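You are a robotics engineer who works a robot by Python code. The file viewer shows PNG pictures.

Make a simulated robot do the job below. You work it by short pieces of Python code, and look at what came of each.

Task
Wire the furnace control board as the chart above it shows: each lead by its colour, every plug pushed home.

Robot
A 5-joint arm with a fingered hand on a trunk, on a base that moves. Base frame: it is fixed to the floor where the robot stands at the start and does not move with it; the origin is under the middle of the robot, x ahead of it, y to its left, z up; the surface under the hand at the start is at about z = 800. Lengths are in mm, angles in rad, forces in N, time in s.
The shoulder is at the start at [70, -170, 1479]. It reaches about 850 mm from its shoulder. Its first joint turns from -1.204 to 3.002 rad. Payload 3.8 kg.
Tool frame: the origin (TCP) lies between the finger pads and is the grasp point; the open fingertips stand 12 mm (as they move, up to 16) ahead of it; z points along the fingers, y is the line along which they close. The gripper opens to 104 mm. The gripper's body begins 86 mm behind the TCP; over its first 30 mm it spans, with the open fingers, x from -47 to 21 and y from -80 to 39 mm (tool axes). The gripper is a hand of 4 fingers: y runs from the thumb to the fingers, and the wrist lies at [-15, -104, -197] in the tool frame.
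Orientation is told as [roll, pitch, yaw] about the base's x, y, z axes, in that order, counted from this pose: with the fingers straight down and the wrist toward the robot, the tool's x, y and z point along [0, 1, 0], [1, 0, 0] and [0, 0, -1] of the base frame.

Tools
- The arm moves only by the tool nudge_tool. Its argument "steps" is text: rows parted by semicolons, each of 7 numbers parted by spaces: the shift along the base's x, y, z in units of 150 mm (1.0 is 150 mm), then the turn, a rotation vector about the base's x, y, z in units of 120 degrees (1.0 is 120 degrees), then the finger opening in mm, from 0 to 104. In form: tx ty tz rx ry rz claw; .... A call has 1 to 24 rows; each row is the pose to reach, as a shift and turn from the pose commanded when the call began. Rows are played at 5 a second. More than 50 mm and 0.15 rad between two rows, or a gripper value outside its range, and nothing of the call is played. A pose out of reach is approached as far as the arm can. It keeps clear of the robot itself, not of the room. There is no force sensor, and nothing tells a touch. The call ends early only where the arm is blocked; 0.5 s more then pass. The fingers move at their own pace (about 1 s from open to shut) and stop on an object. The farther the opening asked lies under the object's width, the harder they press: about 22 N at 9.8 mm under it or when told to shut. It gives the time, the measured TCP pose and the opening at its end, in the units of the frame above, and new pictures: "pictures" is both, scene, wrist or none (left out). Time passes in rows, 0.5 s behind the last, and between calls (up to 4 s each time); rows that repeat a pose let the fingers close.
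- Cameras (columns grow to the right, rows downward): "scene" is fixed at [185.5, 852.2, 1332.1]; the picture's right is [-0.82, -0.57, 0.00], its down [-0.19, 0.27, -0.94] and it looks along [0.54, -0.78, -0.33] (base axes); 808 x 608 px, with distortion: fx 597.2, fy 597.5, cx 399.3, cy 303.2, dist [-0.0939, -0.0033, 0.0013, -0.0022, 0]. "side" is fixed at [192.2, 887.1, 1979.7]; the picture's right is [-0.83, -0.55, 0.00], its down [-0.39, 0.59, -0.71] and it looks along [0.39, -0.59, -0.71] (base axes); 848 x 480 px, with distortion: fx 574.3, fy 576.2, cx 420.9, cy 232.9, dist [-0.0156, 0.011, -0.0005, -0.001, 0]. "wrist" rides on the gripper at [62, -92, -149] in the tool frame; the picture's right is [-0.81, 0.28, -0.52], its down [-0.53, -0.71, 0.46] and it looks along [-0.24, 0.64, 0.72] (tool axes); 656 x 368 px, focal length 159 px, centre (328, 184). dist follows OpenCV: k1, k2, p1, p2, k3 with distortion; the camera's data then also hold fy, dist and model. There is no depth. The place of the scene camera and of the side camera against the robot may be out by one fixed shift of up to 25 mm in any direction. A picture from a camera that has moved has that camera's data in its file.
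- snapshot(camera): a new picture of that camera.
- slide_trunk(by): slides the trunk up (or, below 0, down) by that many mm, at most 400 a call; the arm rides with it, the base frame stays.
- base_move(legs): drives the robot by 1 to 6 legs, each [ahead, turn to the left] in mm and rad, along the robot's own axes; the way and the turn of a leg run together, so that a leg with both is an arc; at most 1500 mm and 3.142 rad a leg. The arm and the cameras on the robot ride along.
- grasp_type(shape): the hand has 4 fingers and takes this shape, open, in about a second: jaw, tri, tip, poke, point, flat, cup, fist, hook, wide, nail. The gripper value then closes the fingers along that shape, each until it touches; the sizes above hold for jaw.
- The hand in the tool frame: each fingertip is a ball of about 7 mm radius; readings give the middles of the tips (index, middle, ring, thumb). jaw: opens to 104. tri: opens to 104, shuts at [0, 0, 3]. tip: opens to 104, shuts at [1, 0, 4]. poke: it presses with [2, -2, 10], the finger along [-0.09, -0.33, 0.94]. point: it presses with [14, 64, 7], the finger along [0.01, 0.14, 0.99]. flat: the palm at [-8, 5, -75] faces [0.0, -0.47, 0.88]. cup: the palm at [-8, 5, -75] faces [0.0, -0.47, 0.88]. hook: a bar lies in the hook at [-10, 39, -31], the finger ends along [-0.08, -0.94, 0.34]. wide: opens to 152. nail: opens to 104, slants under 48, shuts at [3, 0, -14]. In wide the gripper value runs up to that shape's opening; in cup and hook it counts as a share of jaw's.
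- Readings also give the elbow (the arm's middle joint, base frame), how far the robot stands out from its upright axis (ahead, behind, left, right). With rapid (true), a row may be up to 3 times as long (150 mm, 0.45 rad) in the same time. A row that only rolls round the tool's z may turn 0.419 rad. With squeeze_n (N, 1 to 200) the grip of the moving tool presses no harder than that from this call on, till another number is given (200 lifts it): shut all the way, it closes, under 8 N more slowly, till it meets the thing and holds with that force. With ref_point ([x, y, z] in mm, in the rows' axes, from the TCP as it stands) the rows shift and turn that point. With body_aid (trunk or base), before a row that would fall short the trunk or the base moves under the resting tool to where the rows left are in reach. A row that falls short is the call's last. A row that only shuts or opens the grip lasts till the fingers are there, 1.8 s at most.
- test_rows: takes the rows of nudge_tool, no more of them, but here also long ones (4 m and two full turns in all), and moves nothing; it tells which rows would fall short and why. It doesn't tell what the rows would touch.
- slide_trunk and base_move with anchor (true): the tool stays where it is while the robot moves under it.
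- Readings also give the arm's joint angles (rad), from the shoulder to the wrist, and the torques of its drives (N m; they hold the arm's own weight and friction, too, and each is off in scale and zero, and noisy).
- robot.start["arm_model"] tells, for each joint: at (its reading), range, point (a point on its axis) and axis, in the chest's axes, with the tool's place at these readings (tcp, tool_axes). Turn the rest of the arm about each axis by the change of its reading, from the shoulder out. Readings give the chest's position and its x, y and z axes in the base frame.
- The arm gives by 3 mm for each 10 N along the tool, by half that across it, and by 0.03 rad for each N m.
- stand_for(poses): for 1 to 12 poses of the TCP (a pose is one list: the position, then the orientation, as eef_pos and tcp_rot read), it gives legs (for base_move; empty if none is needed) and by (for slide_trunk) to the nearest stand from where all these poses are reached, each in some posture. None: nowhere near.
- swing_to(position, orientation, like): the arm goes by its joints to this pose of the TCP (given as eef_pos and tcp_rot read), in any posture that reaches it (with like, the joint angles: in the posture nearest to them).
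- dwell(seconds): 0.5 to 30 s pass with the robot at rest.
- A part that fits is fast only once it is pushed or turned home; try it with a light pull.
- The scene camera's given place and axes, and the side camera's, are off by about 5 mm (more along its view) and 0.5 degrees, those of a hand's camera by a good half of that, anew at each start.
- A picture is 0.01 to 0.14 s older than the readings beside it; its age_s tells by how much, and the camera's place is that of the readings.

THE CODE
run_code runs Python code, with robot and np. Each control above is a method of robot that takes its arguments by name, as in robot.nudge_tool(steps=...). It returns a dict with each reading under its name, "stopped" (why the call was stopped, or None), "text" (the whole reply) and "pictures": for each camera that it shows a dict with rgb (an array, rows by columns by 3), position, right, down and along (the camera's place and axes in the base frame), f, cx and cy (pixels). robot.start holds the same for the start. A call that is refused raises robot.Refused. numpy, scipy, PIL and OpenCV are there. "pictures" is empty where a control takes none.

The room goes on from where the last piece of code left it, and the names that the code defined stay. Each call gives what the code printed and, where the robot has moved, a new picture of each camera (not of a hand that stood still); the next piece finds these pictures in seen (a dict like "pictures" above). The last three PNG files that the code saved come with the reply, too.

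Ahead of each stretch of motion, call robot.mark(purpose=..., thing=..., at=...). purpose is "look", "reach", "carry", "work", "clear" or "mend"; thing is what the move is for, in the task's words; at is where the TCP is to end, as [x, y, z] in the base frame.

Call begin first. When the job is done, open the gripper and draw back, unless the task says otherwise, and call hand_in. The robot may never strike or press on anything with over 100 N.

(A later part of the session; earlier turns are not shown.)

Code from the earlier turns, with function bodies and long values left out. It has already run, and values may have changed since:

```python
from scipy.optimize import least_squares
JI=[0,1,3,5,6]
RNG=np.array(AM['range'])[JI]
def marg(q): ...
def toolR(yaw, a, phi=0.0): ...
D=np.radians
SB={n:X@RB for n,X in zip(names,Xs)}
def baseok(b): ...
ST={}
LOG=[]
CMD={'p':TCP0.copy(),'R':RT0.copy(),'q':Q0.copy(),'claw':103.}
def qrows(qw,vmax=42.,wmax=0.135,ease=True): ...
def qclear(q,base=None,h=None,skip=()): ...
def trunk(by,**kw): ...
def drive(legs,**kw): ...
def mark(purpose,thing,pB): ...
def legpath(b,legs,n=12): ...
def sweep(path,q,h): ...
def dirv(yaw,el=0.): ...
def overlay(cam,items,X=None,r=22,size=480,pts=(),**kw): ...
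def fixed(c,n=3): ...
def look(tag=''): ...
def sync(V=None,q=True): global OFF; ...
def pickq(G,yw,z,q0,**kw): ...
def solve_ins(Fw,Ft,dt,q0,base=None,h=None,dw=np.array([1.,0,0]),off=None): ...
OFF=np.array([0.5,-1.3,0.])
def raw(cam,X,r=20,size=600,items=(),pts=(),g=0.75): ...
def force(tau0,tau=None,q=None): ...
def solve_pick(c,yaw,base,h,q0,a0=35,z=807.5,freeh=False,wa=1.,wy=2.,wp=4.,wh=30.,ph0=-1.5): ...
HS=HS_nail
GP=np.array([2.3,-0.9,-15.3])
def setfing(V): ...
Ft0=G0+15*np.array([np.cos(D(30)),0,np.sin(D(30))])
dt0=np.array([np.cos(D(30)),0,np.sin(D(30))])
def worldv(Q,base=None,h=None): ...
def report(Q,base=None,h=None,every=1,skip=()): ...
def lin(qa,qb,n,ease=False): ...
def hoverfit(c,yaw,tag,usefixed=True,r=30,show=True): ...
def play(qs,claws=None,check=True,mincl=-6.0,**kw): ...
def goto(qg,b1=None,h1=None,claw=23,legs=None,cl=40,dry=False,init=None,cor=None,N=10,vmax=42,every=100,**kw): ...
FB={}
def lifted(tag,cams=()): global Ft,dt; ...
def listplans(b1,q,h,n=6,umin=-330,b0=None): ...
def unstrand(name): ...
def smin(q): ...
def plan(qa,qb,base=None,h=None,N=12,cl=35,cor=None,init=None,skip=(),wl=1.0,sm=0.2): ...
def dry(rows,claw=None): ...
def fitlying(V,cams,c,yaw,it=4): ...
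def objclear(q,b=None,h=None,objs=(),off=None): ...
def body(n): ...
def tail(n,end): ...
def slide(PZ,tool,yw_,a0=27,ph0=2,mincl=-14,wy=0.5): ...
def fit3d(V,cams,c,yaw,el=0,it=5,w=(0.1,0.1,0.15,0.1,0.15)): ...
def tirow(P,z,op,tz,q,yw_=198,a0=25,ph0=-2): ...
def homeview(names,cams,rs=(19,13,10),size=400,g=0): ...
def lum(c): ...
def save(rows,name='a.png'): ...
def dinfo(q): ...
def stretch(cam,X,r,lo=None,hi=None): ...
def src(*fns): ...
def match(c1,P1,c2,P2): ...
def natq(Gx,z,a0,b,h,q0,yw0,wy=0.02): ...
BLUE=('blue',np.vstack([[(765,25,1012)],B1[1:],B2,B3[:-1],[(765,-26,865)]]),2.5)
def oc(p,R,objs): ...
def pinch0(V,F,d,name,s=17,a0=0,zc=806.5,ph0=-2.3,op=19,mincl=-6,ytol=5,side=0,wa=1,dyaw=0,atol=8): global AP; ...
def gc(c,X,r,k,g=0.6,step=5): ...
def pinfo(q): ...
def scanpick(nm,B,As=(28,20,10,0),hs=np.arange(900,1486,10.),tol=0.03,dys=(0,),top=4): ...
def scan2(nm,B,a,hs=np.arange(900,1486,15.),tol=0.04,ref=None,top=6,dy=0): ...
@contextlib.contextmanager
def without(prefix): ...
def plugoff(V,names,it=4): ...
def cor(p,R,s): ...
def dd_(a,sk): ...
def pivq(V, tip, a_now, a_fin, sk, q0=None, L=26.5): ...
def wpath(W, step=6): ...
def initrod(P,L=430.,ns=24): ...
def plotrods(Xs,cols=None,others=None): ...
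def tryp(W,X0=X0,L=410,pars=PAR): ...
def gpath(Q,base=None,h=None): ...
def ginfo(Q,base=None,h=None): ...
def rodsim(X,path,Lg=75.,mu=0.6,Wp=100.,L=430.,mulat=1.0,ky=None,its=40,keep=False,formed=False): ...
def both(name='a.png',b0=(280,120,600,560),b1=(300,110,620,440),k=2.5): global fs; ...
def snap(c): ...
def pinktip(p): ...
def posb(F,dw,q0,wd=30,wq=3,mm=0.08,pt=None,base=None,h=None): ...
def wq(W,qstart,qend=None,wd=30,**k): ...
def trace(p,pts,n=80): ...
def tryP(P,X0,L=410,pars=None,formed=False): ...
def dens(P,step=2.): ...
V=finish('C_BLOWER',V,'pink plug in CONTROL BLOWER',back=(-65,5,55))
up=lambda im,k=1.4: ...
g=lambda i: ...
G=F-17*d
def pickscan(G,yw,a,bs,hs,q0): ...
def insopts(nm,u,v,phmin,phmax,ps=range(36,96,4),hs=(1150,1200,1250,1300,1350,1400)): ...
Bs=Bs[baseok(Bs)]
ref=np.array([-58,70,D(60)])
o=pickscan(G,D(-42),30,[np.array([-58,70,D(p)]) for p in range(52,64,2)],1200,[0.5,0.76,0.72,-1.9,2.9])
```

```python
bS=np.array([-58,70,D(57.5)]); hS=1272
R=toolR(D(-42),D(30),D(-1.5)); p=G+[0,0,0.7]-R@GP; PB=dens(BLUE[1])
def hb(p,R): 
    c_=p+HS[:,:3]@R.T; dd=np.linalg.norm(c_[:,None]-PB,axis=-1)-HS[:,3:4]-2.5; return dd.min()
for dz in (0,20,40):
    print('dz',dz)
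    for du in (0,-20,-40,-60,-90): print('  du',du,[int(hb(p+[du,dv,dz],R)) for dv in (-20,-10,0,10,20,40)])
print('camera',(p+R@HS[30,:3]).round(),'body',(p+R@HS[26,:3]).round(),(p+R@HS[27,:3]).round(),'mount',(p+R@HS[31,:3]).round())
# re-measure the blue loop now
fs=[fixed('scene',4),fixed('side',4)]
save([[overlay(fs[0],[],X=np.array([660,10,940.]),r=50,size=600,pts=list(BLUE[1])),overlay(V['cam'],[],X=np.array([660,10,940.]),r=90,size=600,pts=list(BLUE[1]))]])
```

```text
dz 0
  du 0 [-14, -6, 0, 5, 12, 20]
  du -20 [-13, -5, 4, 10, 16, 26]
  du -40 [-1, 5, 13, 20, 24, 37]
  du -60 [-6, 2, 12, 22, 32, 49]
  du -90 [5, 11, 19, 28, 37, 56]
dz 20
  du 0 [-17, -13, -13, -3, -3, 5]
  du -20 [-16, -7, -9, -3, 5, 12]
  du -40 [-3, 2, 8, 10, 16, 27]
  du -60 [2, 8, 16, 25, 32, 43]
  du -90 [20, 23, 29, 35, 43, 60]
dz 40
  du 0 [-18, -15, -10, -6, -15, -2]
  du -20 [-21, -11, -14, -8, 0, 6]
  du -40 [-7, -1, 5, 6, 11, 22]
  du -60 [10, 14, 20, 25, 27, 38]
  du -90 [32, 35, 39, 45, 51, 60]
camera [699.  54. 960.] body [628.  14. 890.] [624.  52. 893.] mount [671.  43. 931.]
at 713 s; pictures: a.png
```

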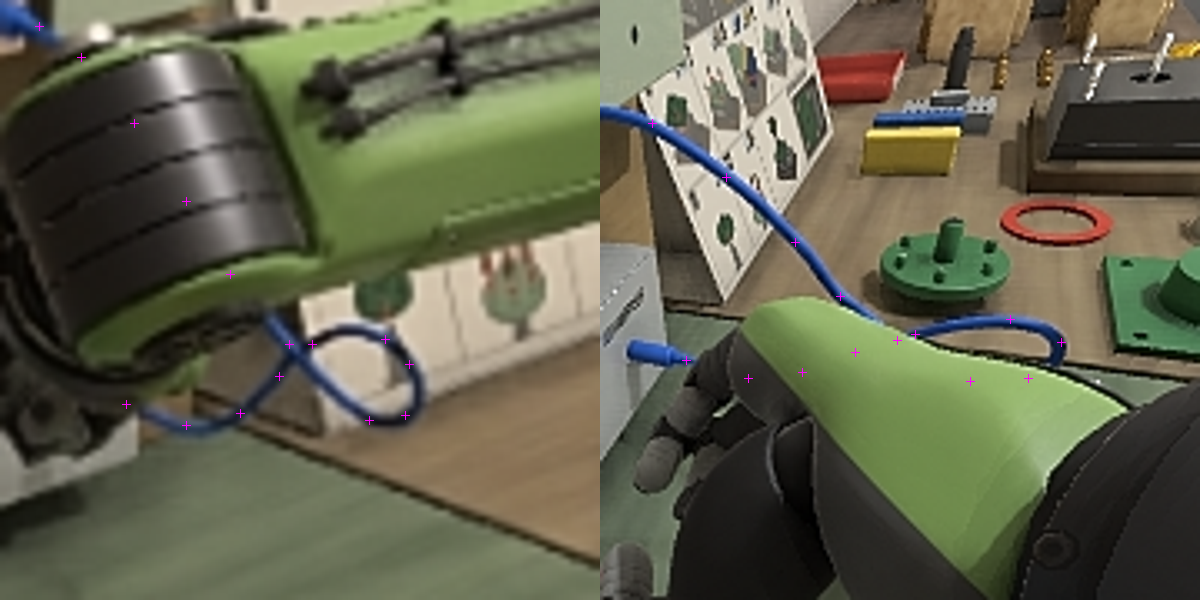

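```python
qPk,_,e,er=solve_pick(G,D(-42),bS,hS,np.array([0.44,0.73,0.62,-1.75,2.92]),a0=30,z=806.2,wa=2,wy=1.5); print(qPk.round(2),e)
Gt=GP.copy(); Ft,dt=Ft0.copy(),dt0.copy()
qT=posb(np.array([545,50,930.]),dirv(D(-20),D(10)),qPk,wd=10,base=bS,h=hS,mm=0.08); print(qT.round(2),qclear(qT,bS,hS),qclear(qT),worldv(qT[None])[0].round())
Ls=listplans(bS,qT,ST['h'],n=8)
```

```text
[ 0.43  0.73  0.65 -1.76  2.93] [30.3 -0.3 -1.7]
[ 0.98  0.72  0.11 -1.93  2.92] ((16.1, 30, 'blue#2'), 240) ((17.5, 29, 'orange#9'), 240) [[625. 141. 876.]]
0 [[350.0, 0.66], [-81.92, -1.19]] 1053 umin -60.0 clear (-8.7, 30, 'orange#10') at [603. 222. 876.]
1 [[300.0, 0.76], [-25.36, -1.3]] 1059 umin -60.0 clear (-7.5, 30, 'orange#10') at [595. 226. 876.]
2 [[277.58, 0.81], [0.0, -1.34]] 1067 umin -58.0 clear (-5.6, 30, 'orange#10') at [591. 227. 876.]
3 [[277.58, 0.81], [0.0, -1.34]] 1067 umin -58.0 clear (-5.6, 30, 'orange#10') at [591. 227. 876.]
4 [[0.0, 0.44], [270.15, -0.07], [0.0, -0.91]] 1074 umin -58.0 clear (-5.4, 30, 'orange#10') at [591. 229. 876.]
5 [[0.0, 0.35], [270.24, 0.11], [0.0, -0.99]] 1075 umin -58.0 clear (-5.6, 30, 'orange#10') at [592. 225. 876.]
6 [[250.0, 0.86], [31.18, -1.4]] 1081 umin -61.0 clear (-3.2, 30, 'orange#9') at [587. 229. 876.]
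7 [[200.0, 0.96], [87.73, -1.5]] 1118 umin -67.0 clear (-1.2, 30, 'orange#9') at [579. 231. 876.]
at 713 s; pictures: none, as the robot has not moved
```

```python
qT=posb(np.array([545,60,960.]),dirv(D(10),D(20)),np.array([0.0,0.8,1.8,-1.9,2.85]),wd=5,base=bS,h=ST['h'],mm=0.1); print(qT.round(2),qclear(qT,bS,ST['h']),qclear(qT),worldv(qT[None])[0].round(),worldv(qT[None],bS,ST['h'])[0].round(),smin(qT))
dv_=bS[:2]-ST['base'][:2]; a_=np.arctan2(dv_[1],dv_[0]); legs=[[0,a_-ST['base'][2]],[np.linalg.norm(dv_),0],[0,bS[2]-a_]]
path=legpath(ST['base'],legs); c,tp_=sweep(path,qT,ST['h']); print(np.round(legs,2),c.min(),tp_.min(0).round(),tp_.max(0).round(),baseok(path).all())
rows=goto(qT,dry=True,N=5,every=2)
```

```text
[-0.45  1.05  2.19 -1.91  2.9 ] ((49.4, 0, 'blue#14'), 212) ((56.5, 14, 'blue#14'), 212) [[571. 123. 947.]] [[554.  61. 947.]] 0.3296881712254854
[[  0.     0.4 ]
 [270.1    0.  ]
 [  0.    -0.94]] 49.44915171580691 [311.  61. 947.] [571. 558. 947.] True
0 [ 0.05  0.9   1.39 -1.87  2.86] tcp [716. 124. 909.] yaw 15 el 13 elbow [ 478.  -85. 1077.] cl 36 self 248
2 [-0.12  0.93  1.68 -1.88  2.87] tcp [673. 135. 923.] yaw 27 el 15 elbow [ 484. -121. 1082.] cl 42 self 254
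4 [-0.31  0.99  1.98 -1.9   2.89] tcp [618. 131. 937.] yaw 40 el 15 elbow [ 495. -155. 1101.] cl 42 self 246
6 [-0.45  1.05  2.19 -1.91  2.9 ] tcp [571. 123. 947.] yaw 50 el 13 elbow [ 504. -175. 1122.] cl 57 self 212
rows 7 min clear 36.0 self 212 marg 0.10
at 713 s; pictures: none, as the robot has not moved
```

```python
mark('reach','yellow plug',G+[0,0,-12]); play(rows,23); drive(legs)
V=look('stand yellow'); sync(V); print(OFF.round(1))
```

```text
t 715.1 stop None | tcp [571.9 124.8 947.2] meas-cmd [ 1.2  1.8 -0. ] [0.004 0.003 0.002] open 23.2 | base [  39.9 -181.4   88.1] h 1286.8 | q [-0.449  1.045  2.176 -1.899  2.899] dq [ 0.005 -0.004 -0.01   0.008 -0.003]
t 720.8 stop None | tcp [558.6  38.9 946.5] meas-cmd [ 4.   1.2 -0.1] [0.004 0.005 0.   ] open 23.2 | base [-56.4  71.3  55.1] h 1286.2 | q [-0.442  1.042  2.175 -1.901  2.89 ] dq [ 0.012 -0.007 -0.011  0.006 -0.012]
view 5 holes rms 0.03 dx [ 0.266 -0.309 -0.075  0.    -0.     0.   ] tcp [557.6  39.1 946. ] vs reading [-1.   0.2 -0.5]
[ 0.6 -0.3  0.6]
at 721 s; pictures: scene, wrist, side
```

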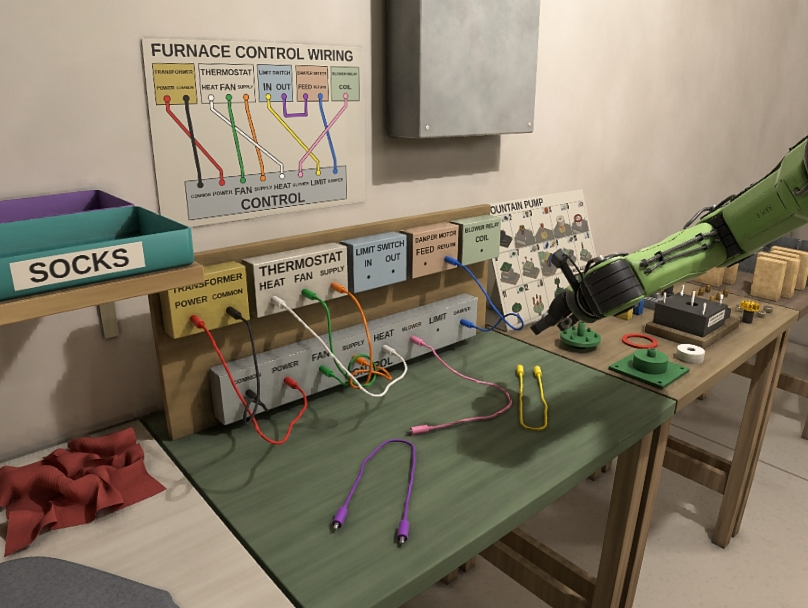

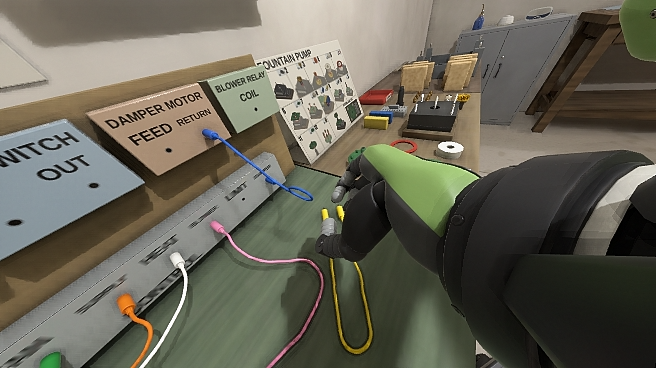

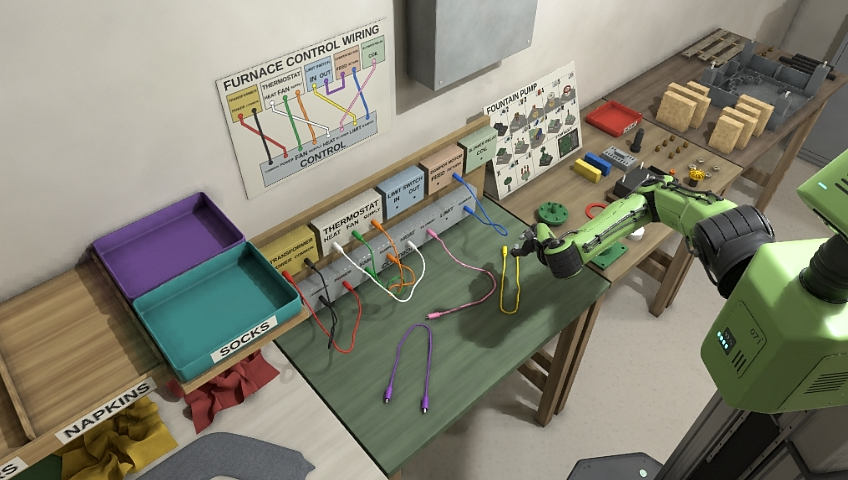

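```python
setfing(V); fs=[fixed('scene',5),fixed('side',5)]; ims=[]
for nm in ('yellow1','yellow2'):
    F,d=FB[nm]; F,d=fitlying(V,[V['cam']]+fs,F-13.75*d,np.arctan2(d[1],d[0])); FB[nm]=(F,d)
    ims.append([raw(c,F-12*d,r=r_,size=440,items=[(F,d)]) for c,r_ in zip([V['cam']]+fs,(16,14,12))])
save(ims)
F,d=FB['yellow1']; G=F-17.5*d; yw=np.arctan2(d[1],d[0])
for h in (1286,1270,1255,1240,1225):
    q,_,e,er=solve_pick(G-OFF,yw,ST['base'],h,qPk,a0=30,z=806.2,wa=2,wy=1.5); R=worldv(q[None],ST['base'],h); qi,ph,_=solve_ins(SB['C_LIMIT']+[5,0,0],Ft0,dt0,np.array([0.7,0.84,0.62,-1.4,2.4]),base=ST['base'],h=h); print(h,q.round(2),e,er,'blue %.1f'%hb(R[0][0],R[1][0]),'ins phi',ph)
```

```text
front [649.8 -42.8 805.5] yaw 311.6
front [623.6 -65.9 805.5] yaw 312.9
1286 [ 0.52  0.69  0.55 -1.71  2.92] [26.6  3.7  0.6] 0.02 blue -5.8 ins phi 15.1
1270 [ 0.52  0.7   0.6  -1.79  2.94] [27.6  2.  -0.2] 0.01 blue -3.3 ins phi 13.6
1255 [ 0.5   0.71  0.65 -1.85  2.95] [28.6  0.9 -0.8] 0.01 blue -0.8 ins phi 12.4
1240 [ 0.49  0.73  0.71 -1.91  2.96] [29.7  0.2 -1.3] 0.0 blue 1.7 ins phi 11.5
1225 [ 0.48  0.74  0.77 -1.97  2.96] [30.7 -0.3 -1.8] 0.0 blue 4.0 ins phi 10.7
at 721 s; pictures: a.png
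```

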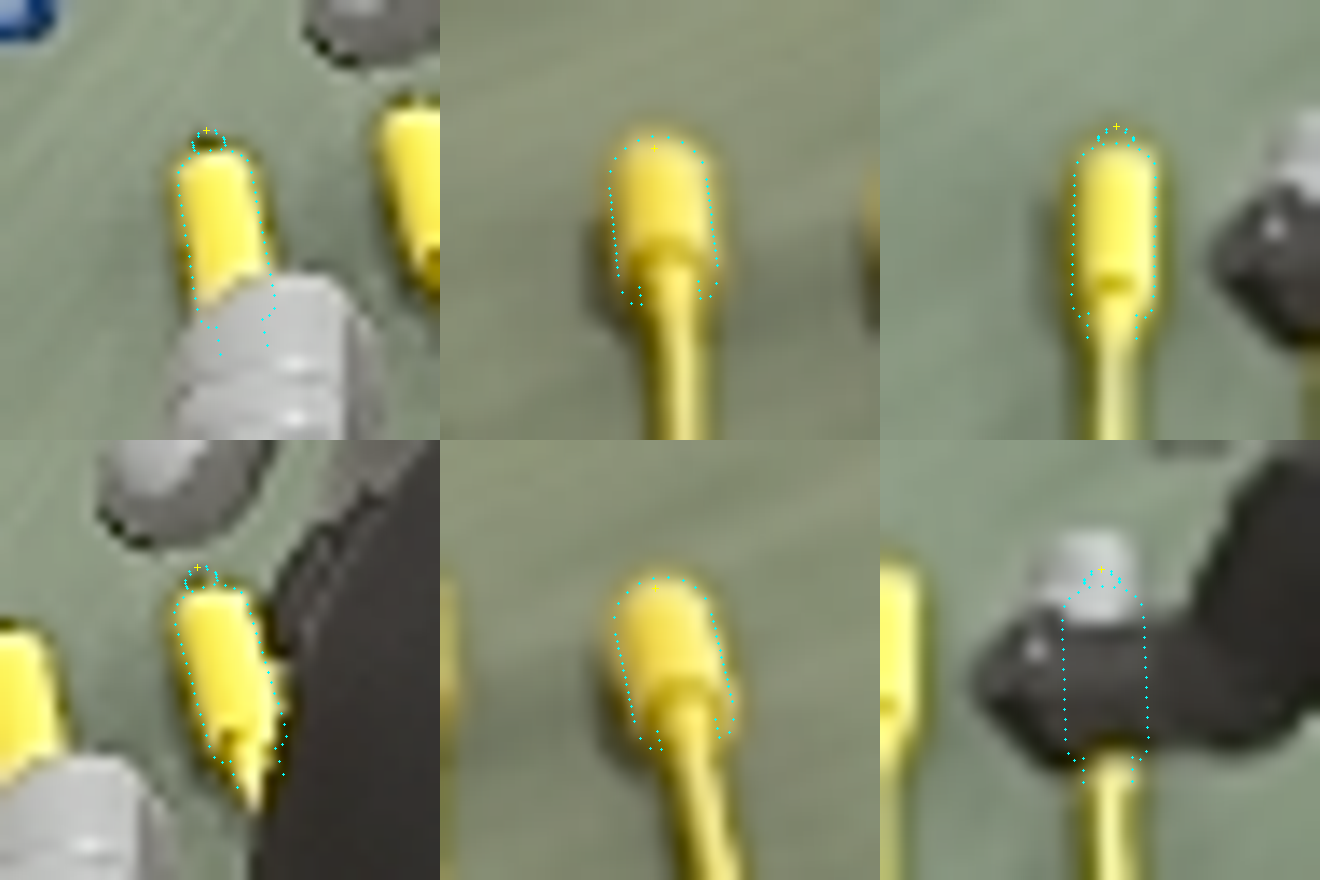

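```python
hY=1242.; bY=ST['base'].copy(); left=np.array([-d[1],d[0],0])
def hbv(p,R):
    c_=p[:,None]+np.einsum('nij,kj->nki',R,HS[:,:3]); return (np.linalg.norm(c_[:,:,None]-PB,axis=-1)-HS[:,3:4]-2.5).min((1,2))
for back,up_,sd in ((0,0,9),(0,8,0),(0,16,0),(20,17,3),(40,18,6),(70,25,10)):
    q,_,e,er=solve_pick(G-back*d+sd*left-OFF,yw,bY,hY,qPk,a0=30,z=806.2+up_,wa=1,wy=0.4); R=worldv(q[None],bY,hY); print(back,up_,sd,q.round(2),e,er,'blue %.1f'%hb(R[0][0]+OFF,R[1][0]))
    if back==40: qH=q
with without('blue#'):
    Q=plan(CMD['q'],qH,base=bY,h=hY,N=6,cl=22,cor=lambda p,R,s:np.maximum(22-hbv(p,R),0)/2); rows=qrows(Q,vmax=25,wmax=0.11); report(rows,bY,hY,every=2); print(hbv(*worldv(rows,bY,hY)[:2]).round())
```

```text
0 0 9 [ 0.48  0.73  0.74 -1.89  2.88] [27.6  4.8 -1.2] 0.0 blue 3.3
0 8 0 [ 0.49  0.73  0.74 -1.94  2.96] [30.1 -0.1 -1.5] 0.0 blue -3.3
0 16 0 [ 0.49  0.74  0.75 -1.96  2.97] [30.7 -1.2 -1.6] 0.0 blue -6.2
20 17 3 [ 0.81  0.73  0.27 -1.87  2.98] [ 21.6 -12.8  -2.9] 0.01 blue -9.0
40 18 6 [ 0.96  0.73  0.05 -1.8   2.98] [ 16.7 -15.9  -2.9] 0.02 blue -10.8
70 25 10 [ 0.98  0.69  0.05 -1.89  2.98] [ 14.6 -15.9  -7. ] 0.06 blue 5.8
0 [-0.41  1.03  2.12 -1.9   2.89] tcp [570.  33. 898.] yaw 14 el 14 elbow [ 337. -169. 1070.] cl 97 self 226
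2 [-0.29  1.    1.93 -1.89  2.9 ] tcp [611.  10. 892.] yaw 5 el 16 elbow [ 342. -151. 1057.] cl 90 self 252
4 [-0.19  1.    1.75 -1.89  2.91] tcp [649. -17. 902.] yaw -3 el 18 elbow [ 355. -136. 1058.] cl 97 self 263
6 [-0.09  1.03  1.6  -1.89  2.92] tcp [682. -45. 921.] yaw -11 el 21 elbow [ 369. -123. 1065.] cl 104 self 266
8 [ 0.09  1.    1.39 -1.88  2.92] tcp [712. -60. 930.] yaw -22 el 21 elbow [ 384.  -93. 1063.] cl 81 self 262
10 [ 0.27  0.91  1.23 -1.87  2.93] tcp [718. -38. 906.] yaw -31 el 16 elbow [ 391.  -54. 1050.] cl 61 self 248
12 [ 0.33  0.83  1.17 -1.86  2.94] tcp [707.  -4. 874.] yaw -32 el 12 elbow [ 386.  -28. 1035.] cl 60 self 235
14 [ 0.39  0.75  1.12 -1.85  2.94] tcp [694.  32. 846.] yaw -33 el 7 elbow [ 382.   -1. 1024.] cl 30 self 223
16 [ 0.54  0.7   0.87 -1.84  2.94] tcp [686.  42. 822.] yaw -39 el 0 elbow [ 393.   37. 1035.] cl 10 self 217
18 [ 0.7   0.69  0.57 -1.83  2.94] tcp [668.  31. 807.] yaw -48 el -6 elbow [ 409.   66. 1060.] cl 14 self 221
20 [ 0.86  0.69  0.26 -1.82  2.95] tcp [640.  24. 805.] yaw -57 el -12 elbow [ 425.   87. 1095.] cl 17 self 230
22 [ 0.96  0.73  0.05 -1.8   2.98] tcp [615.   2. 809.] yaw -65 el -13 elbow [ 436.   87. 1121.] cl 19 self 241
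rows 23 min clear 10.1 self 217 marg 0.02
[ 38.  28.  24.  13.  -2. -10.   9.  20.  20.  18.  -1. -15. -13. -15.  -9.   9.  12.  13.  15.  17.  16.  -4. -11.]
at 721 s; pictures: none, as the robot has not moved
```

```python
qP16,_,e,er=solve_pick(G+2*left-OFF,yw,bY,hY,qPk,a0=29.5,z=806.2+13,wa=2,wy=0.6); print(qP16.round(2),e)
def gz(p,R): return (p+R@GP)[:,2]
with without('blue#'):
    Q=plan(CMD['q'],qP16,base=bY,h=hY,N=8,cl=12,cor=lambda p,R,s:np.r_[np.maximum(np.minimum(20,-6+(1-s)*60)-hbv(p,R),0)/1.,np.maximum(819+(1-s)*15-gz(p,R),0)]); rows=qrows(Q,vmax=18,wmax=0.09); report(rows,bY,hY,every=1); W_=worldv(rows,bY,hY); print(hbv(*W_[:2]).round(),gz(*W_[:2]).round())
```

```text
[ 0.5   0.73  0.73 -1.95  2.96] [29.7 -0.6 -1.6]
0 [-0.42  1.03  2.14 -1.9   2.89] tcp [566.  35. 900.] yaw 15 el 14 elbow [ 337. -170. 1071.] cl 99 self 223
1 [-0.37  1.02  2.07 -1.9   2.89] tcp [582.  28. 898.] yaw 12 el 15 elbow [ 339. -164. 1066.] cl 97 self 235
2 [-0.32  1.    1.99 -1.91  2.9 ] tcp [597.  19. 896.] yaw 8 el 15 elbow [ 340. -156. 1060.] cl 94 self 244
3 [-0.27  0.99  1.92 -1.91  2.9 ] tcp [611.  10. 893.] yaw 4 el 16 elbow [ 343. -148. 1054.] cl 91 self 252
4 [-0.22  0.96  1.83 -1.91  2.91] tcp [623.   1. 887.] yaw -1 el 16 elbow [ 344. -138. 1046.] cl 84 self 257
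5 [-0.16  0.91  1.75 -1.92  2.91] tcp [626.  -3. 871.] yaw -6 el 15 elbow [ 341. -125. 1033.] cl 69 self 251
6 [-0.11  0.91  1.67 -1.92  2.91] tcp [638. -11. 870.] yaw -10 el 15 elbow [ 346. -115. 1031.] cl 68 self 250
7 [-0.08  0.92  1.63 -1.92  2.91] tcp [650. -18. 880.] yaw -11 el 16 elbow [ 352. -113. 1036.] cl 77 self 253
8 [-0.06  0.95  1.6  -1.92  2.92] tcp [661. -26. 891.] yaw -13 el 17 elbow [ 358. -111. 1042.] cl 87 self 255
9 [-0.04  0.97  1.57 -1.92  2.92] tcp [672. -33. 902.] yaw -14 el 19 elbow [ 364. -110. 1048.] cl 97 self 258
10 [-0.01  0.98  1.53 -1.92  2.92] tcp [683. -43. 912.] yaw -16 el 20 elbow [ 370. -107. 1053.] cl 97 self 260
11 [ 0.04  0.97  1.45 -1.93  2.92] tcp [686. -51. 908.] yaw -21 el 19 elbow [ 373.  -97. 1050.] cl 88 self 258
12 [ 0.08  0.93  1.39 -1.95  2.93] tcp [680. -53. 892.] yaw -24 el 17 elbow [ 372.  -85. 1042.] cl 83 self 252
13 [ 0.11  0.89  1.35 -1.95  2.93] tcp [674. -48. 876.] yaw -26 el 15 elbow [ 370.  -76. 1034.] cl 74 self 247
14 [ 0.13  0.86  1.33 -1.95  2.93] tcp [667. -41. 862.] yaw -27 el 13 elbow [ 367.  -69. 1027.] cl 61 self 242
15 [ 0.14  0.83  1.32 -1.94  2.93] tcp [660. -33. 848.] yaw -28 el 11 elbow [ 363.  -62. 1020.] cl 49 self 238
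16 [ 0.15  0.8   1.3  -1.94  2.93] tcp [653. -25. 835.] yaw -28 el 9 elbow [ 360.  -55. 1014.] cl 37 self 234
17 [ 0.17  0.77  1.28 -1.94  2.93] tcp [646. -17. 822.] yaw -29 el 8 elbow [ 357.  -47. 1007.] cl 24 self 229
18 [ 0.21  0.77  1.2  -1.94  2.94] tcp [648. -21. 816.] yaw -32 el 7 elbow [ 361.  -37. 1009.] cl 20 self 227
19 [ 0.24  0.78  1.13 -1.93  2.94] tcp [655. -37. 821.] yaw -34 el 7 elbow [ 368.  -35. 1015.] cl 24 self 229
20 [ 0.28  0.8   1.05 -1.93  2.94] tcp [660. -52. 825.] yaw -38 el 7 elbow [ 376.  -30. 1022.] cl 29 self 230
21 [ 0.34  0.77  0.97 -1.94  2.94] tcp [657. -42. 819.] yaw -41 el 5 elbow [ 380.  -13. 1024.] cl 24 self 226
22 [ 0.41  0.75  0.9  -1.95  2.95] tcp [652. -27. 812.] yaw -43 el 2 elbow [ 384.    4. 1025.] cl 19 self 222
23 [ 0.48  0.74  0.78 -1.95  2.95] tcp [646. -29. 807.] yaw -47 el 0 elbow [ 391.   18. 1032.] cl 16 self 221
24 [ 0.5   0.73  0.73 -1.95  2.96] tcp [642. -33. 805.] yaw -49 el -0 elbow [ 394.   23. 1036.] cl 14 self 222
rows 25 min clear 14.0 self 221 marg 0.05
[ 40.  31.  26.  24.  19.  21.   7.  -8. -14. -10.   4.   7.  -2.  -9. -13. -16.  -7.   4.   0. -13. -10. -13.  -2.  -3.  -5.] [913. 911. 908. 906. 899. 883. 883. 892. 903. 914. 923. 919. 904. 889. 875. 861. 848. 835. 830. 834. 839. 833. 826. 821. 819.]
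at 721 s; pictures: none, as the robot has not moved
```

```python
def fitq(Gw,q0,qn=None,base=None,h=None,need=15,wq=6,mm=0.045):
    def f(q):
        p,R,*_=worldv(q[None],base,h); p=p+OFF
        return np.r_[(p[0]+R[0]@GP-Gw)*[0.5,0.5,1],(q-q0)*wq,np.maximum(need-hbv(p,R),0)*0.5,np.maximum(9+799.2-(p[0]+HS[:17,:3]@R[0].T)[:,2]+HS[:17,3],0)]
    return least_squares(f,np.clip(q0,RNG[:,0]+mm+1e-3,RNG[:,1]-mm-1e-3),bounds=(RNG[:,0]+mm,RNG[:,1]-mm)).x
Qa=[qP16]
for Gw,nd in (((625,-19,821),3),((603,-4,824),12),((572,15,836),20),((555,30,870),20)): Qa.append(fitq(np.array(Gw,float),Qa[-1]*0.8+0.2*CMD['q'],base=bY,h=hY,need=nd))
Qa=[CMD['q']]+Qa[::-1]
with without('blue#'):
    rows=qrows(Qa,vmax=20,wmax=0.1); report(rows,bY,hY,every=1); W_=worldv(rows,bY,hY); print(hbv(*W_[:2]).round(),gz(*W_[:2]).round())
```

```text
0 [-0.41  1.01  2.15 -1.92  2.9 ] tcp [556.  38. 895.] yaw 14 el 13 elbow [ 332. -170. 1064.] cl 94 self 217
1 [-0.37  0.95  2.11 -1.94  2.92] tcp [556.  35. 883.] yaw 8 el 13 elbow [ 324. -161. 1047.] cl 82 self 221
2 [-0.31  0.89  2.04 -1.96  2.94] tcp [559.  32. 869.] yaw 3 el 12 elbow [ 318. -150. 1031.] cl 68 self 226
3 [-0.25  0.84  1.95 -1.96  2.94] tcp [565.  30. 852.] yaw -2 el 11 elbow [ 314. -135. 1015.] cl 52 self 231
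4 [-0.2   0.8   1.86 -1.96  2.94] tcp [570.  23. 835.] yaw -7 el 10 elbow [ 313. -122. 1005.] cl 36 self 235
5 [-0.15  0.78  1.75 -1.96  2.94] tcp [579.  14. 822.] yaw -11 el 9 elbow [ 315. -109.  998.] cl 24 self 233
6 [-0.08  0.77  1.63 -1.96  2.94] tcp [594.   4. 815.] yaw -16 el 8 elbow [322. -93. 996.] cl 17 self 232
7 [ 0.    0.76  1.5  -1.96  2.95] tcp [609.  -6. 810.] yaw -21 el 8 elbow [332. -76. 996.] cl 13 self 230
8 [ 0.09  0.75  1.36 -1.96  2.95] tcp [622. -16. 808.] yaw -27 el 7 elbow [342. -59. 998.] cl 11 self 228
9 [ 0.17  0.75  1.23 -1.96  2.96] tcp [632. -24. 807.] yaw -32 el 6 elbow [ 353.  -41. 1002.] cl 10 self 225
10 [ 0.26  0.75  1.09 -1.96  2.96] tcp [639. -30. 805.] yaw -37 el 5 elbow [ 365.  -23. 1009.] cl 11 self 223
11 [ 0.36  0.74  0.94 -1.96  2.96] tcp [642. -33. 805.] yaw -42 el 3 elbow [ 377.   -4. 1018.] cl 11 self 221
12 [ 0.46  0.74  0.79 -1.95  2.96] tcp [643. -34. 805.] yaw -47 el 1 elbow [ 388.   15. 1030.] cl 13 self 221
13 [ 0.5   0.73  0.73 -1.95  2.96] tcp [642. -33. 805.] yaw -49 el -0 elbow [ 394.   23. 1036.] cl 14 self 222
rows 14 min clear 10.5 self 217 marg 0.05
[51. 56. 62. 69. 77. 72. 58. 43. 26. 12.  3. -2. -4. -5.] [908. 896. 882. 865. 849. 835. 828. 824. 821. 820. 819. 819. 819. 819.]
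at 721 s; pictures: none, as the robot has not moved
```

```python
trunk(hY-ST['h']); sync(); OFF=OFF+(V['tp']-V['p']); print(OFF.round(1))
with without('blue#'): play(list(rows[:10])+[rows[9]*0.7+rows[10]*0.3],23)
V,F,d=hoverfit(F-13.75*d,yw,'hover yellow1',r=30); sync(V)
F2,d2=fitlying(V,[V['cam'],fixed('scene'),fixed('side')],FB['yellow2'][0]-13.75*FB['yellow2'][1],D(-47))
```

```text
t 721.9 stop None | tcp [557.8  39.2 901.9] meas-cmd [-0.9 -0.9 -0.3] [0.    0.001 0.001] open 23.2 | base [-54.8  71.4  55.2] h 1242.9 | q [-0.442  1.042  2.178 -1.902  2.89 ] dq [ 0.     0.     0.003 -0.001  0.   ]
[-1.3 -1.3 -1.3]
t 724.4 stop None | tcp [635.6 -26.  805.4] meas-cmd [-0.3 -0.9 -1.6] [ 0.002  0.004 -0.004] open 23.2 | base [-54.6  71.3  55.2] h 1243.0 | q [ 0.206  0.747  1.175 -1.96   2.955] dq [ 0.006 -0.001 -0.011  0.002 -0.002]
view 0 holes rms 0.00 dx [0. 0. 0. 0. 0. 0.] tcp [635.1 -25.4 807.9] vs reading [-0.5  0.6  2.5]
plug front [649.1 -42.8 805.5] yaw -46.8 moved [-1.  -0.2  0.4]
front [622.5 -65.9 805.5] yaw 311.9
at 724 s; pictures: scene, wrist, side, a.png
```

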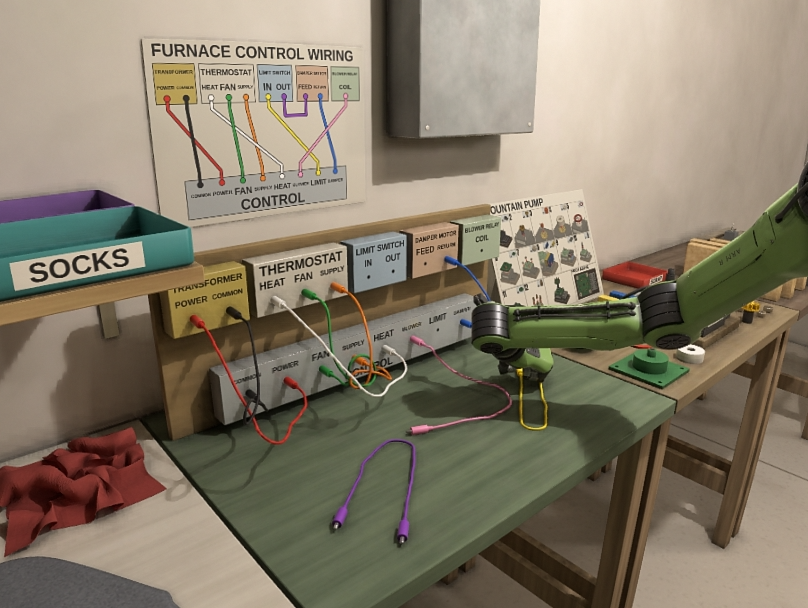

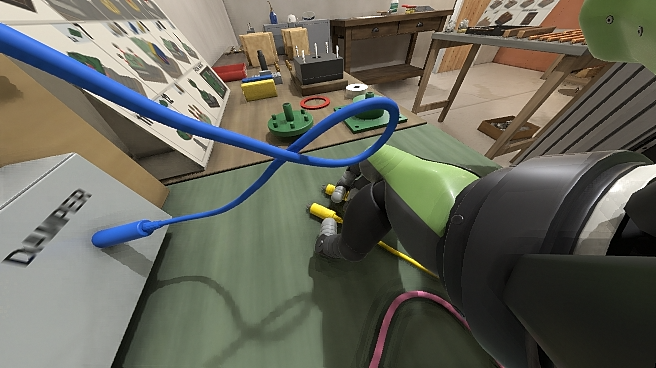

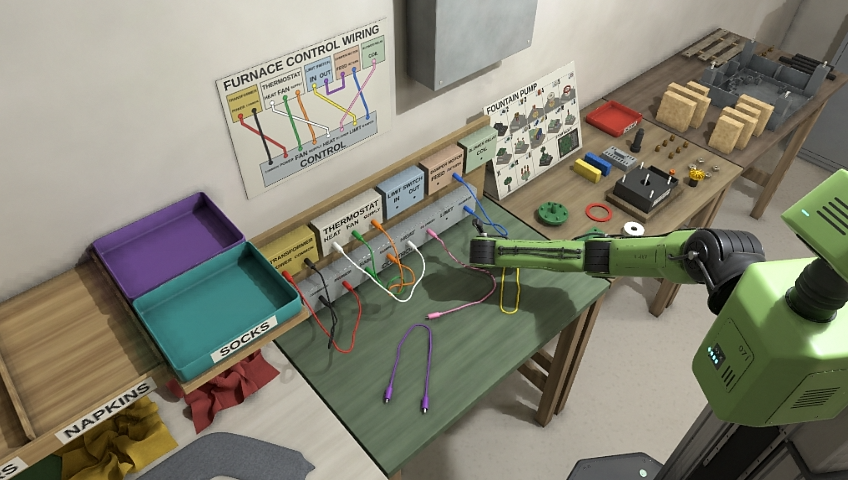

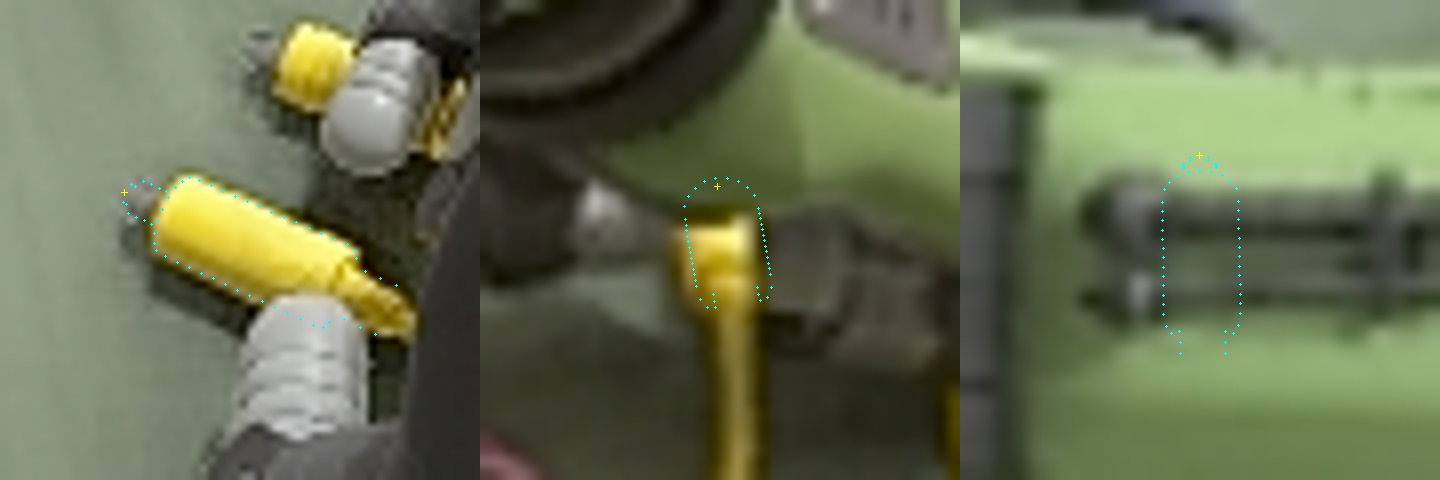

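```python
OFF[2]-=1.0
yw=D(-47.5); d=dirv(yw,0); left=np.array([-d[1],d[0],0]); G=F-17.5*d; FB['yellow1']=(F,d); FB['yellow2']=(F2,d2)
Qd=[]
for sd,z in ((0,817),(2,812.5),(6,809),(9,806)):
    q,e,er=pickq(G+sd*left,yw+D(sd*0.3),z,CMD['q'] if not Qd else Qd[-1],a0=29.5,wa=2,wy=0.8,ph0=-2); Qd.append(q); W_=worldv(q[None]); print(sd,z,q.round(2),e,er,'blue %.1f'%hbv(W_[0]+OFF,W_[1])[0],objclear(q,objs=[body('yellow2')]))
```

```text
0 817 [ 0.48  0.73  0.75 -1.94  2.95] [29.8 -0.5 -2.1] 0.0 blue -4.6 [('yellow2', 3.5, 0)]
2 812.5 [ 0.47  0.73  0.75 -1.92  2.93] [29.3  0.4 -1.9] 0.0 blue -1.7 [('yellow2', -0.7, 0)]
6 809 [ 0.46  0.73  0.76 -1.9   2.9 ] [28.6  1.6 -1.6] 0.0 blue 1.3 [('yellow2', -2.3, 0)]
9 806 [ 0.45  0.73  0.77 -1.89  2.88] [28.1  2.6 -1.3] 0.01 blue 3.9 [('yellow2', -3.2, 10)]
at 724 s; pictures: none, as the robot has not moved
```

```python
mark('reach','yellow plug',G+[0,0,-12])
with without('blue#'): play(lin(CMD['q'],Qd[0],3)+Qd[1:]+[Qd[-1]],mincl=-6)
V=look('down yellow1'); setfing(V); print('tips',(ST['p']+ST['tips'][[0,3]]@ST['R'].T).round(1),(V['tp']+V['tips'][[0,3]]@V['tR'].T).round(1))
F,d=fitlying(V,[V['cam']],F-13.75*d+4*left,yw); fs=[fixed('scene'),fixed('side')]
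save([[raw(V['cam'],F-12*d,r=32,size=600,items=[(F,d)]),raw(fs[0],F-12*d,r=24,size=600,items=[(F,d)])]])
```

```text
t 726.0 stop None | tcp [645.4 -29.9 801.1] meas-cmd [ 0.1 -2.4  9.7] [-0.011  0.007 -0.004] open 24.6 | base [-58.6  72.2  55.2] h 1241.8 | q [ 0.449  0.733  0.805 -1.925  2.876] dq [-0.006  0.008  0.032 -0.038 -0.005]
view 0 holes rms 0.00 dx [0. 0. 0. 0. 0. 0.] tcp [644.4 -29.3 801.6] vs reading [-1.   0.6  0.5]
tips [[629.9 -41.5 815.2]
 [655.7 -12.5 815.3]] [[628.9 -40.9 815.7]
 [654.7 -11.9 815.8]]
front [650.  -41.8 805.5] yaw 311.4
at 726 s; pictures: scene, wrist, side, a.png
```

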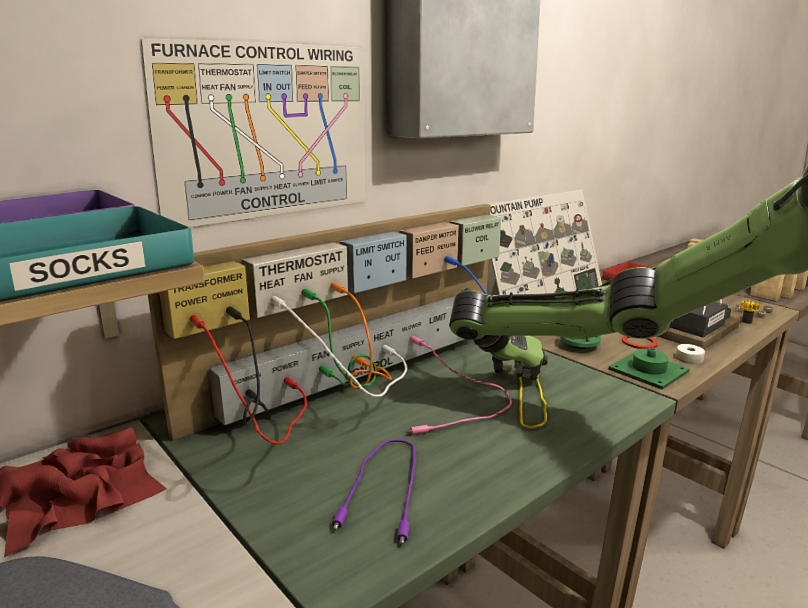

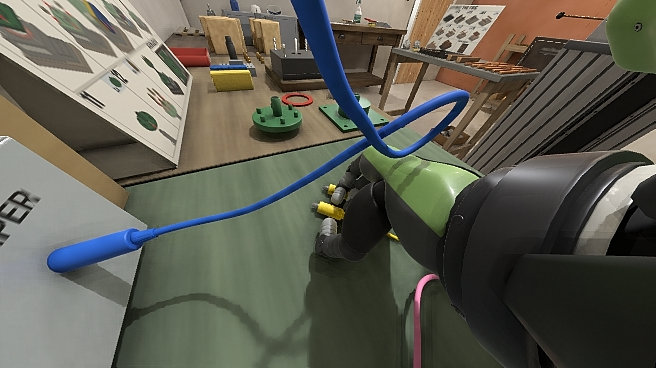

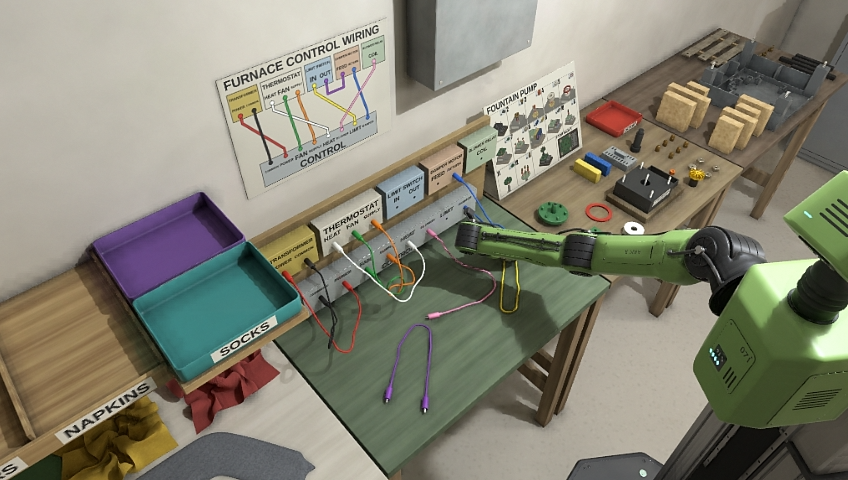

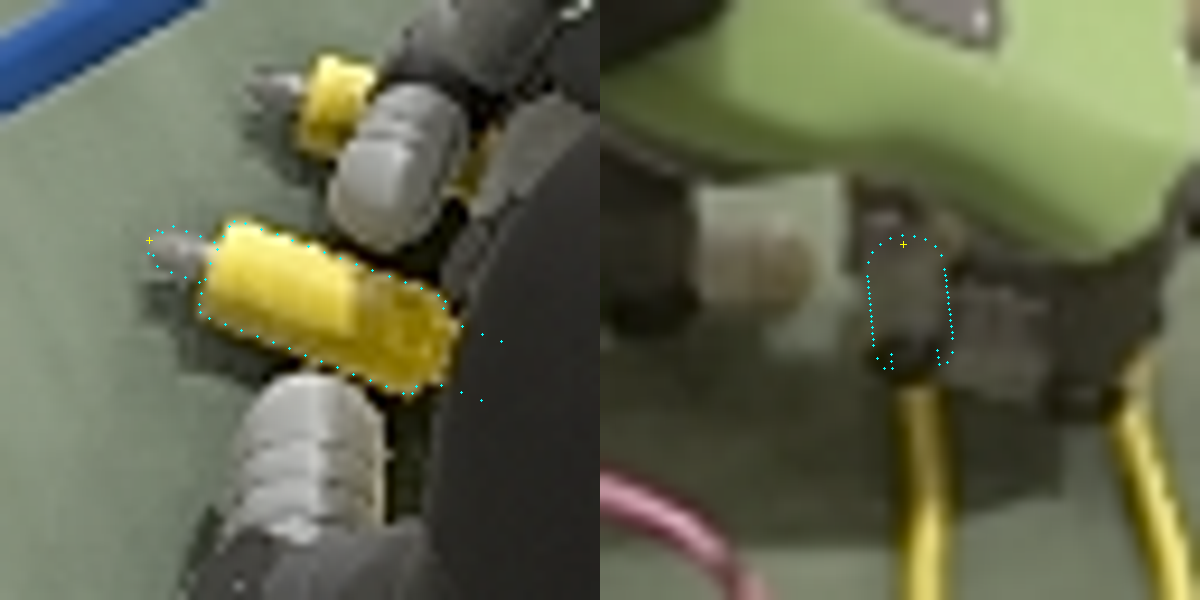

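```python
print('force',force(np.array(LOG[-2]['joint torques'])[JI]))
yw=D(-48); d=dirv(yw,0); left=np.array([-d[1],d[0],0]); F=np.array([649.6,-42.3,805.5]); G=F-17.5*d
Qd=[]
for sd,z in ((5,814),(8,818),(10.5,816.5),(11,813),(11.5,809.5),(12,806.5)):
    q,e,er=pickq(G+sd*left,yw+D(1.5),z,CMD['q'] if not Qd else Qd[-1],a0=29.5,wa=2,wy=0.8,ph0=-2); Qd.append(q)
print(q.round(2),e)
mark('mend','yellow plug: clear the twin plug',G+12*left+[0,0,-12])
with without('blue#'): play(Qd+[Qd[-1]],mincl=-6)
V=look('down yellow1 b'); setfing(V); print('tips',(ST['p']+ST['tips'][[0,3]]@ST['R'].T).round(1))
F,d=fitlying(V,[V['cam']],F-13.75*d+5*left,yw); fs=[fixed('scene'),fixed('side')]
save([[raw(V['cam'],F-12*d,r=32,size=600,items=[(F,d)]),raw(fs[0],F-12*d,r=24,size=600,items=[(F,d)])]])
```

```text
force [  1.7   3.1 -16.8]
[ 0.47  0.73  0.75 -1.86  2.85] [27.1  5.4 -0.7]
t 728.2 stop None | tcp [654.5 -27.1 795. ] meas-cmd [-0.6 -0.5  2.5] [ 0.    -0.    -0.001] open 23.5 | base [-54.9  70.9  55.2] h 1242.5 | q [ 0.476  0.731  0.754 -1.868  2.848] dq [ 0.001  0.001  0.002 -0.004 -0.002]
view 0 holes rms 0.00 dx [0. 0. 0. 0. 0. 0.] tcp [654.7 -26.1 794.1] vs reading [ 0.2  1.  -0.9]
tips [[638.3 -38.1 808.8]
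 [663.8 -10.1 810.8]]
front [657.7 -37.7 805.5] yaw 315.9
at 728 s; pictures: scene, wrist, side, a.png
```

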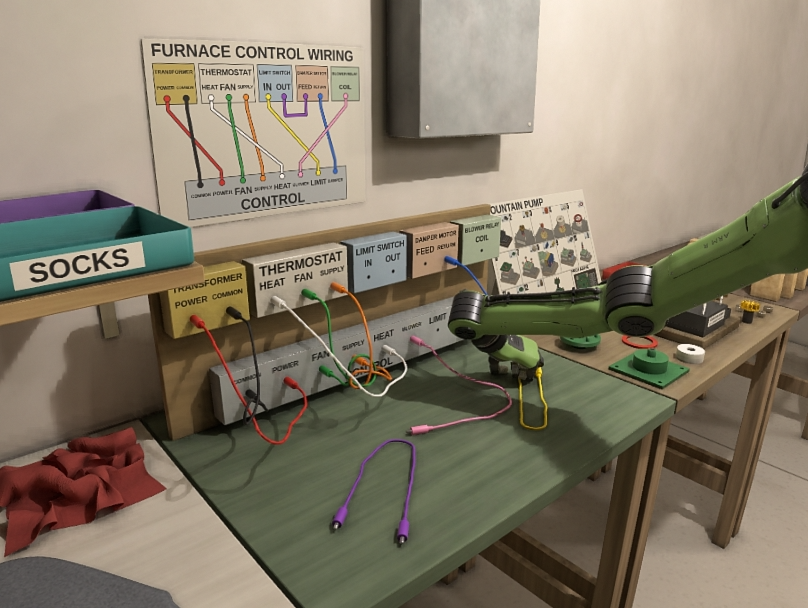

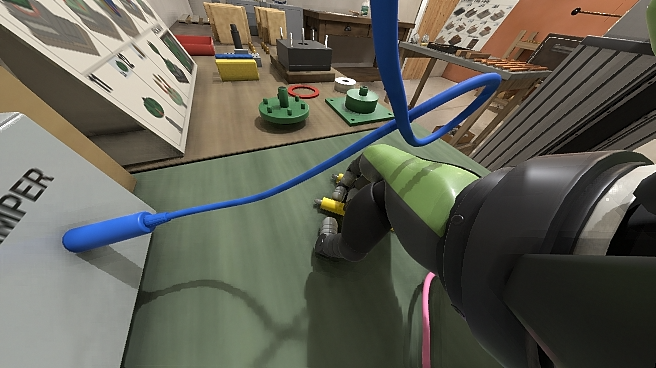

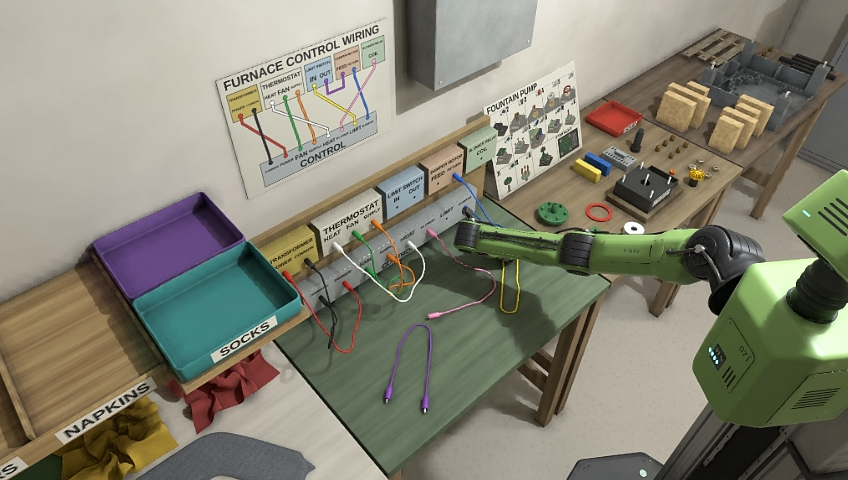

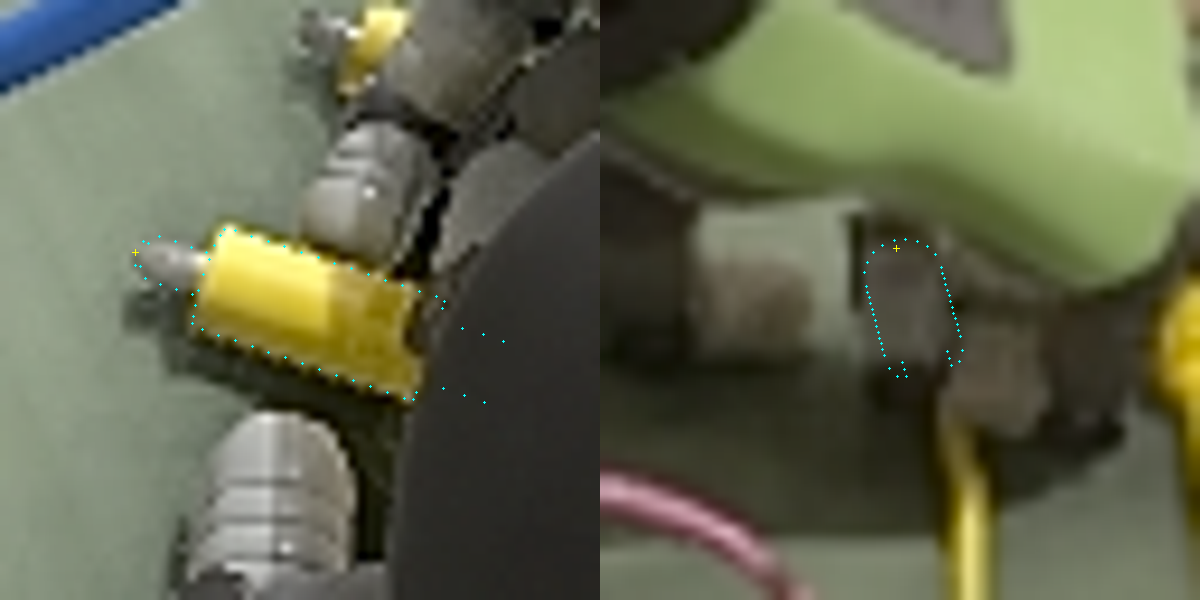

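```python
yw=np.arctan2(d[1],d[0]); left=np.array([-d[1],d[0],0]); G=F-17.5*d+4*left
qb,e,er=pickq(G,yw,806.2,CMD['q'],a0=29,wa=2,wy=0.6,ph0=-2); print(qb.round(2),e,(worldv(qb[None])[0][0]-worldv(CMD['q'][None])[0][0]).round(1))
mark('reach','yellow plug',G+[0,0,-12])
with without('blue#'):
    play([qb]*3,0,squeeze_n=5); print('tips',ST['tips'][[0,3]].tolist())
    Qu=[qb,fitq(np.r_[G[:2]+[-1,1],814],qb,need=0),fitq(np.r_[G[:2]+[-8,8],820],np.array([0.36,0.74,0.94,-1.94,2.92]),need=4)]
    W_=worldv(np.array(Qu)); print(hbv(W_[0]+OFF,W_[1]).round(),np.round(Qu,2))
    mark('carry','yellow plug',G+[-8,8,2]); play(lin(Qu[0],Qu[1],1)+lin(Qu[1],Qu[2],2),squeeze_n=5)
AP=e[0]; V=lifted('yellow1',cams=(0,))
```

```text
[ 0.44  0.73  0.81 -1.88  2.84] [27.5  4.9 -1.2] [-2.4 -0.2 -1. ]
t 729.2 stop None | tcp [653.9 -25.8 794.1] meas-cmd [1.3 0.8 2.6] [ 0.002 -0.004  0.005] open 18.4 | base [-55.   71.1  55.2] h 1242.5 | q [ 0.438  0.731  0.812 -1.874  2.836] dq [ 0.002  0.001  0.006  0.002 -0.004]
tips [[2.7, 16.7, -13.8], [4.7, -14.1, -14.5]]
[4. 0. 5.] [[ 0.44  0.73  0.81 -1.88  2.84]
 [ 0.45  0.73  0.81 -1.91  2.84]
 [ 0.37  0.73  0.95 -1.96  2.92]]
t 730.4 stop None | tcp [645.5 -20.6 803.8] meas-cmd [-0.5 -0.3 -1. ] [-0.    -0.003  0.003] open 8.9 | base [-54.   70.2  55.2] h 1242.4 | q [ 0.37   0.73   0.955 -1.953  2.923] dq [-0.005 -0.     0.003  0.004  0.002]
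view 0 holes rms 0.00 dx [0. 0. 0. 0. 0. 0.] tcp [644.  -20.2 804.2] vs reading [-1.6  0.4  0.4]
in hand: moved [ 7.5  4.7 -0.6  8.1 -9.3] sd [0.3 1.2 0.7 3.3 2.2] | s=-15 pt [ 9.  -1.8 -7.4] tilt 35.6 skew -9.2
pinch at s=-23.8, plug axis 1.7 mm beyond the tips
at 730 s; pictures: scene, wrist, side, a.png
```

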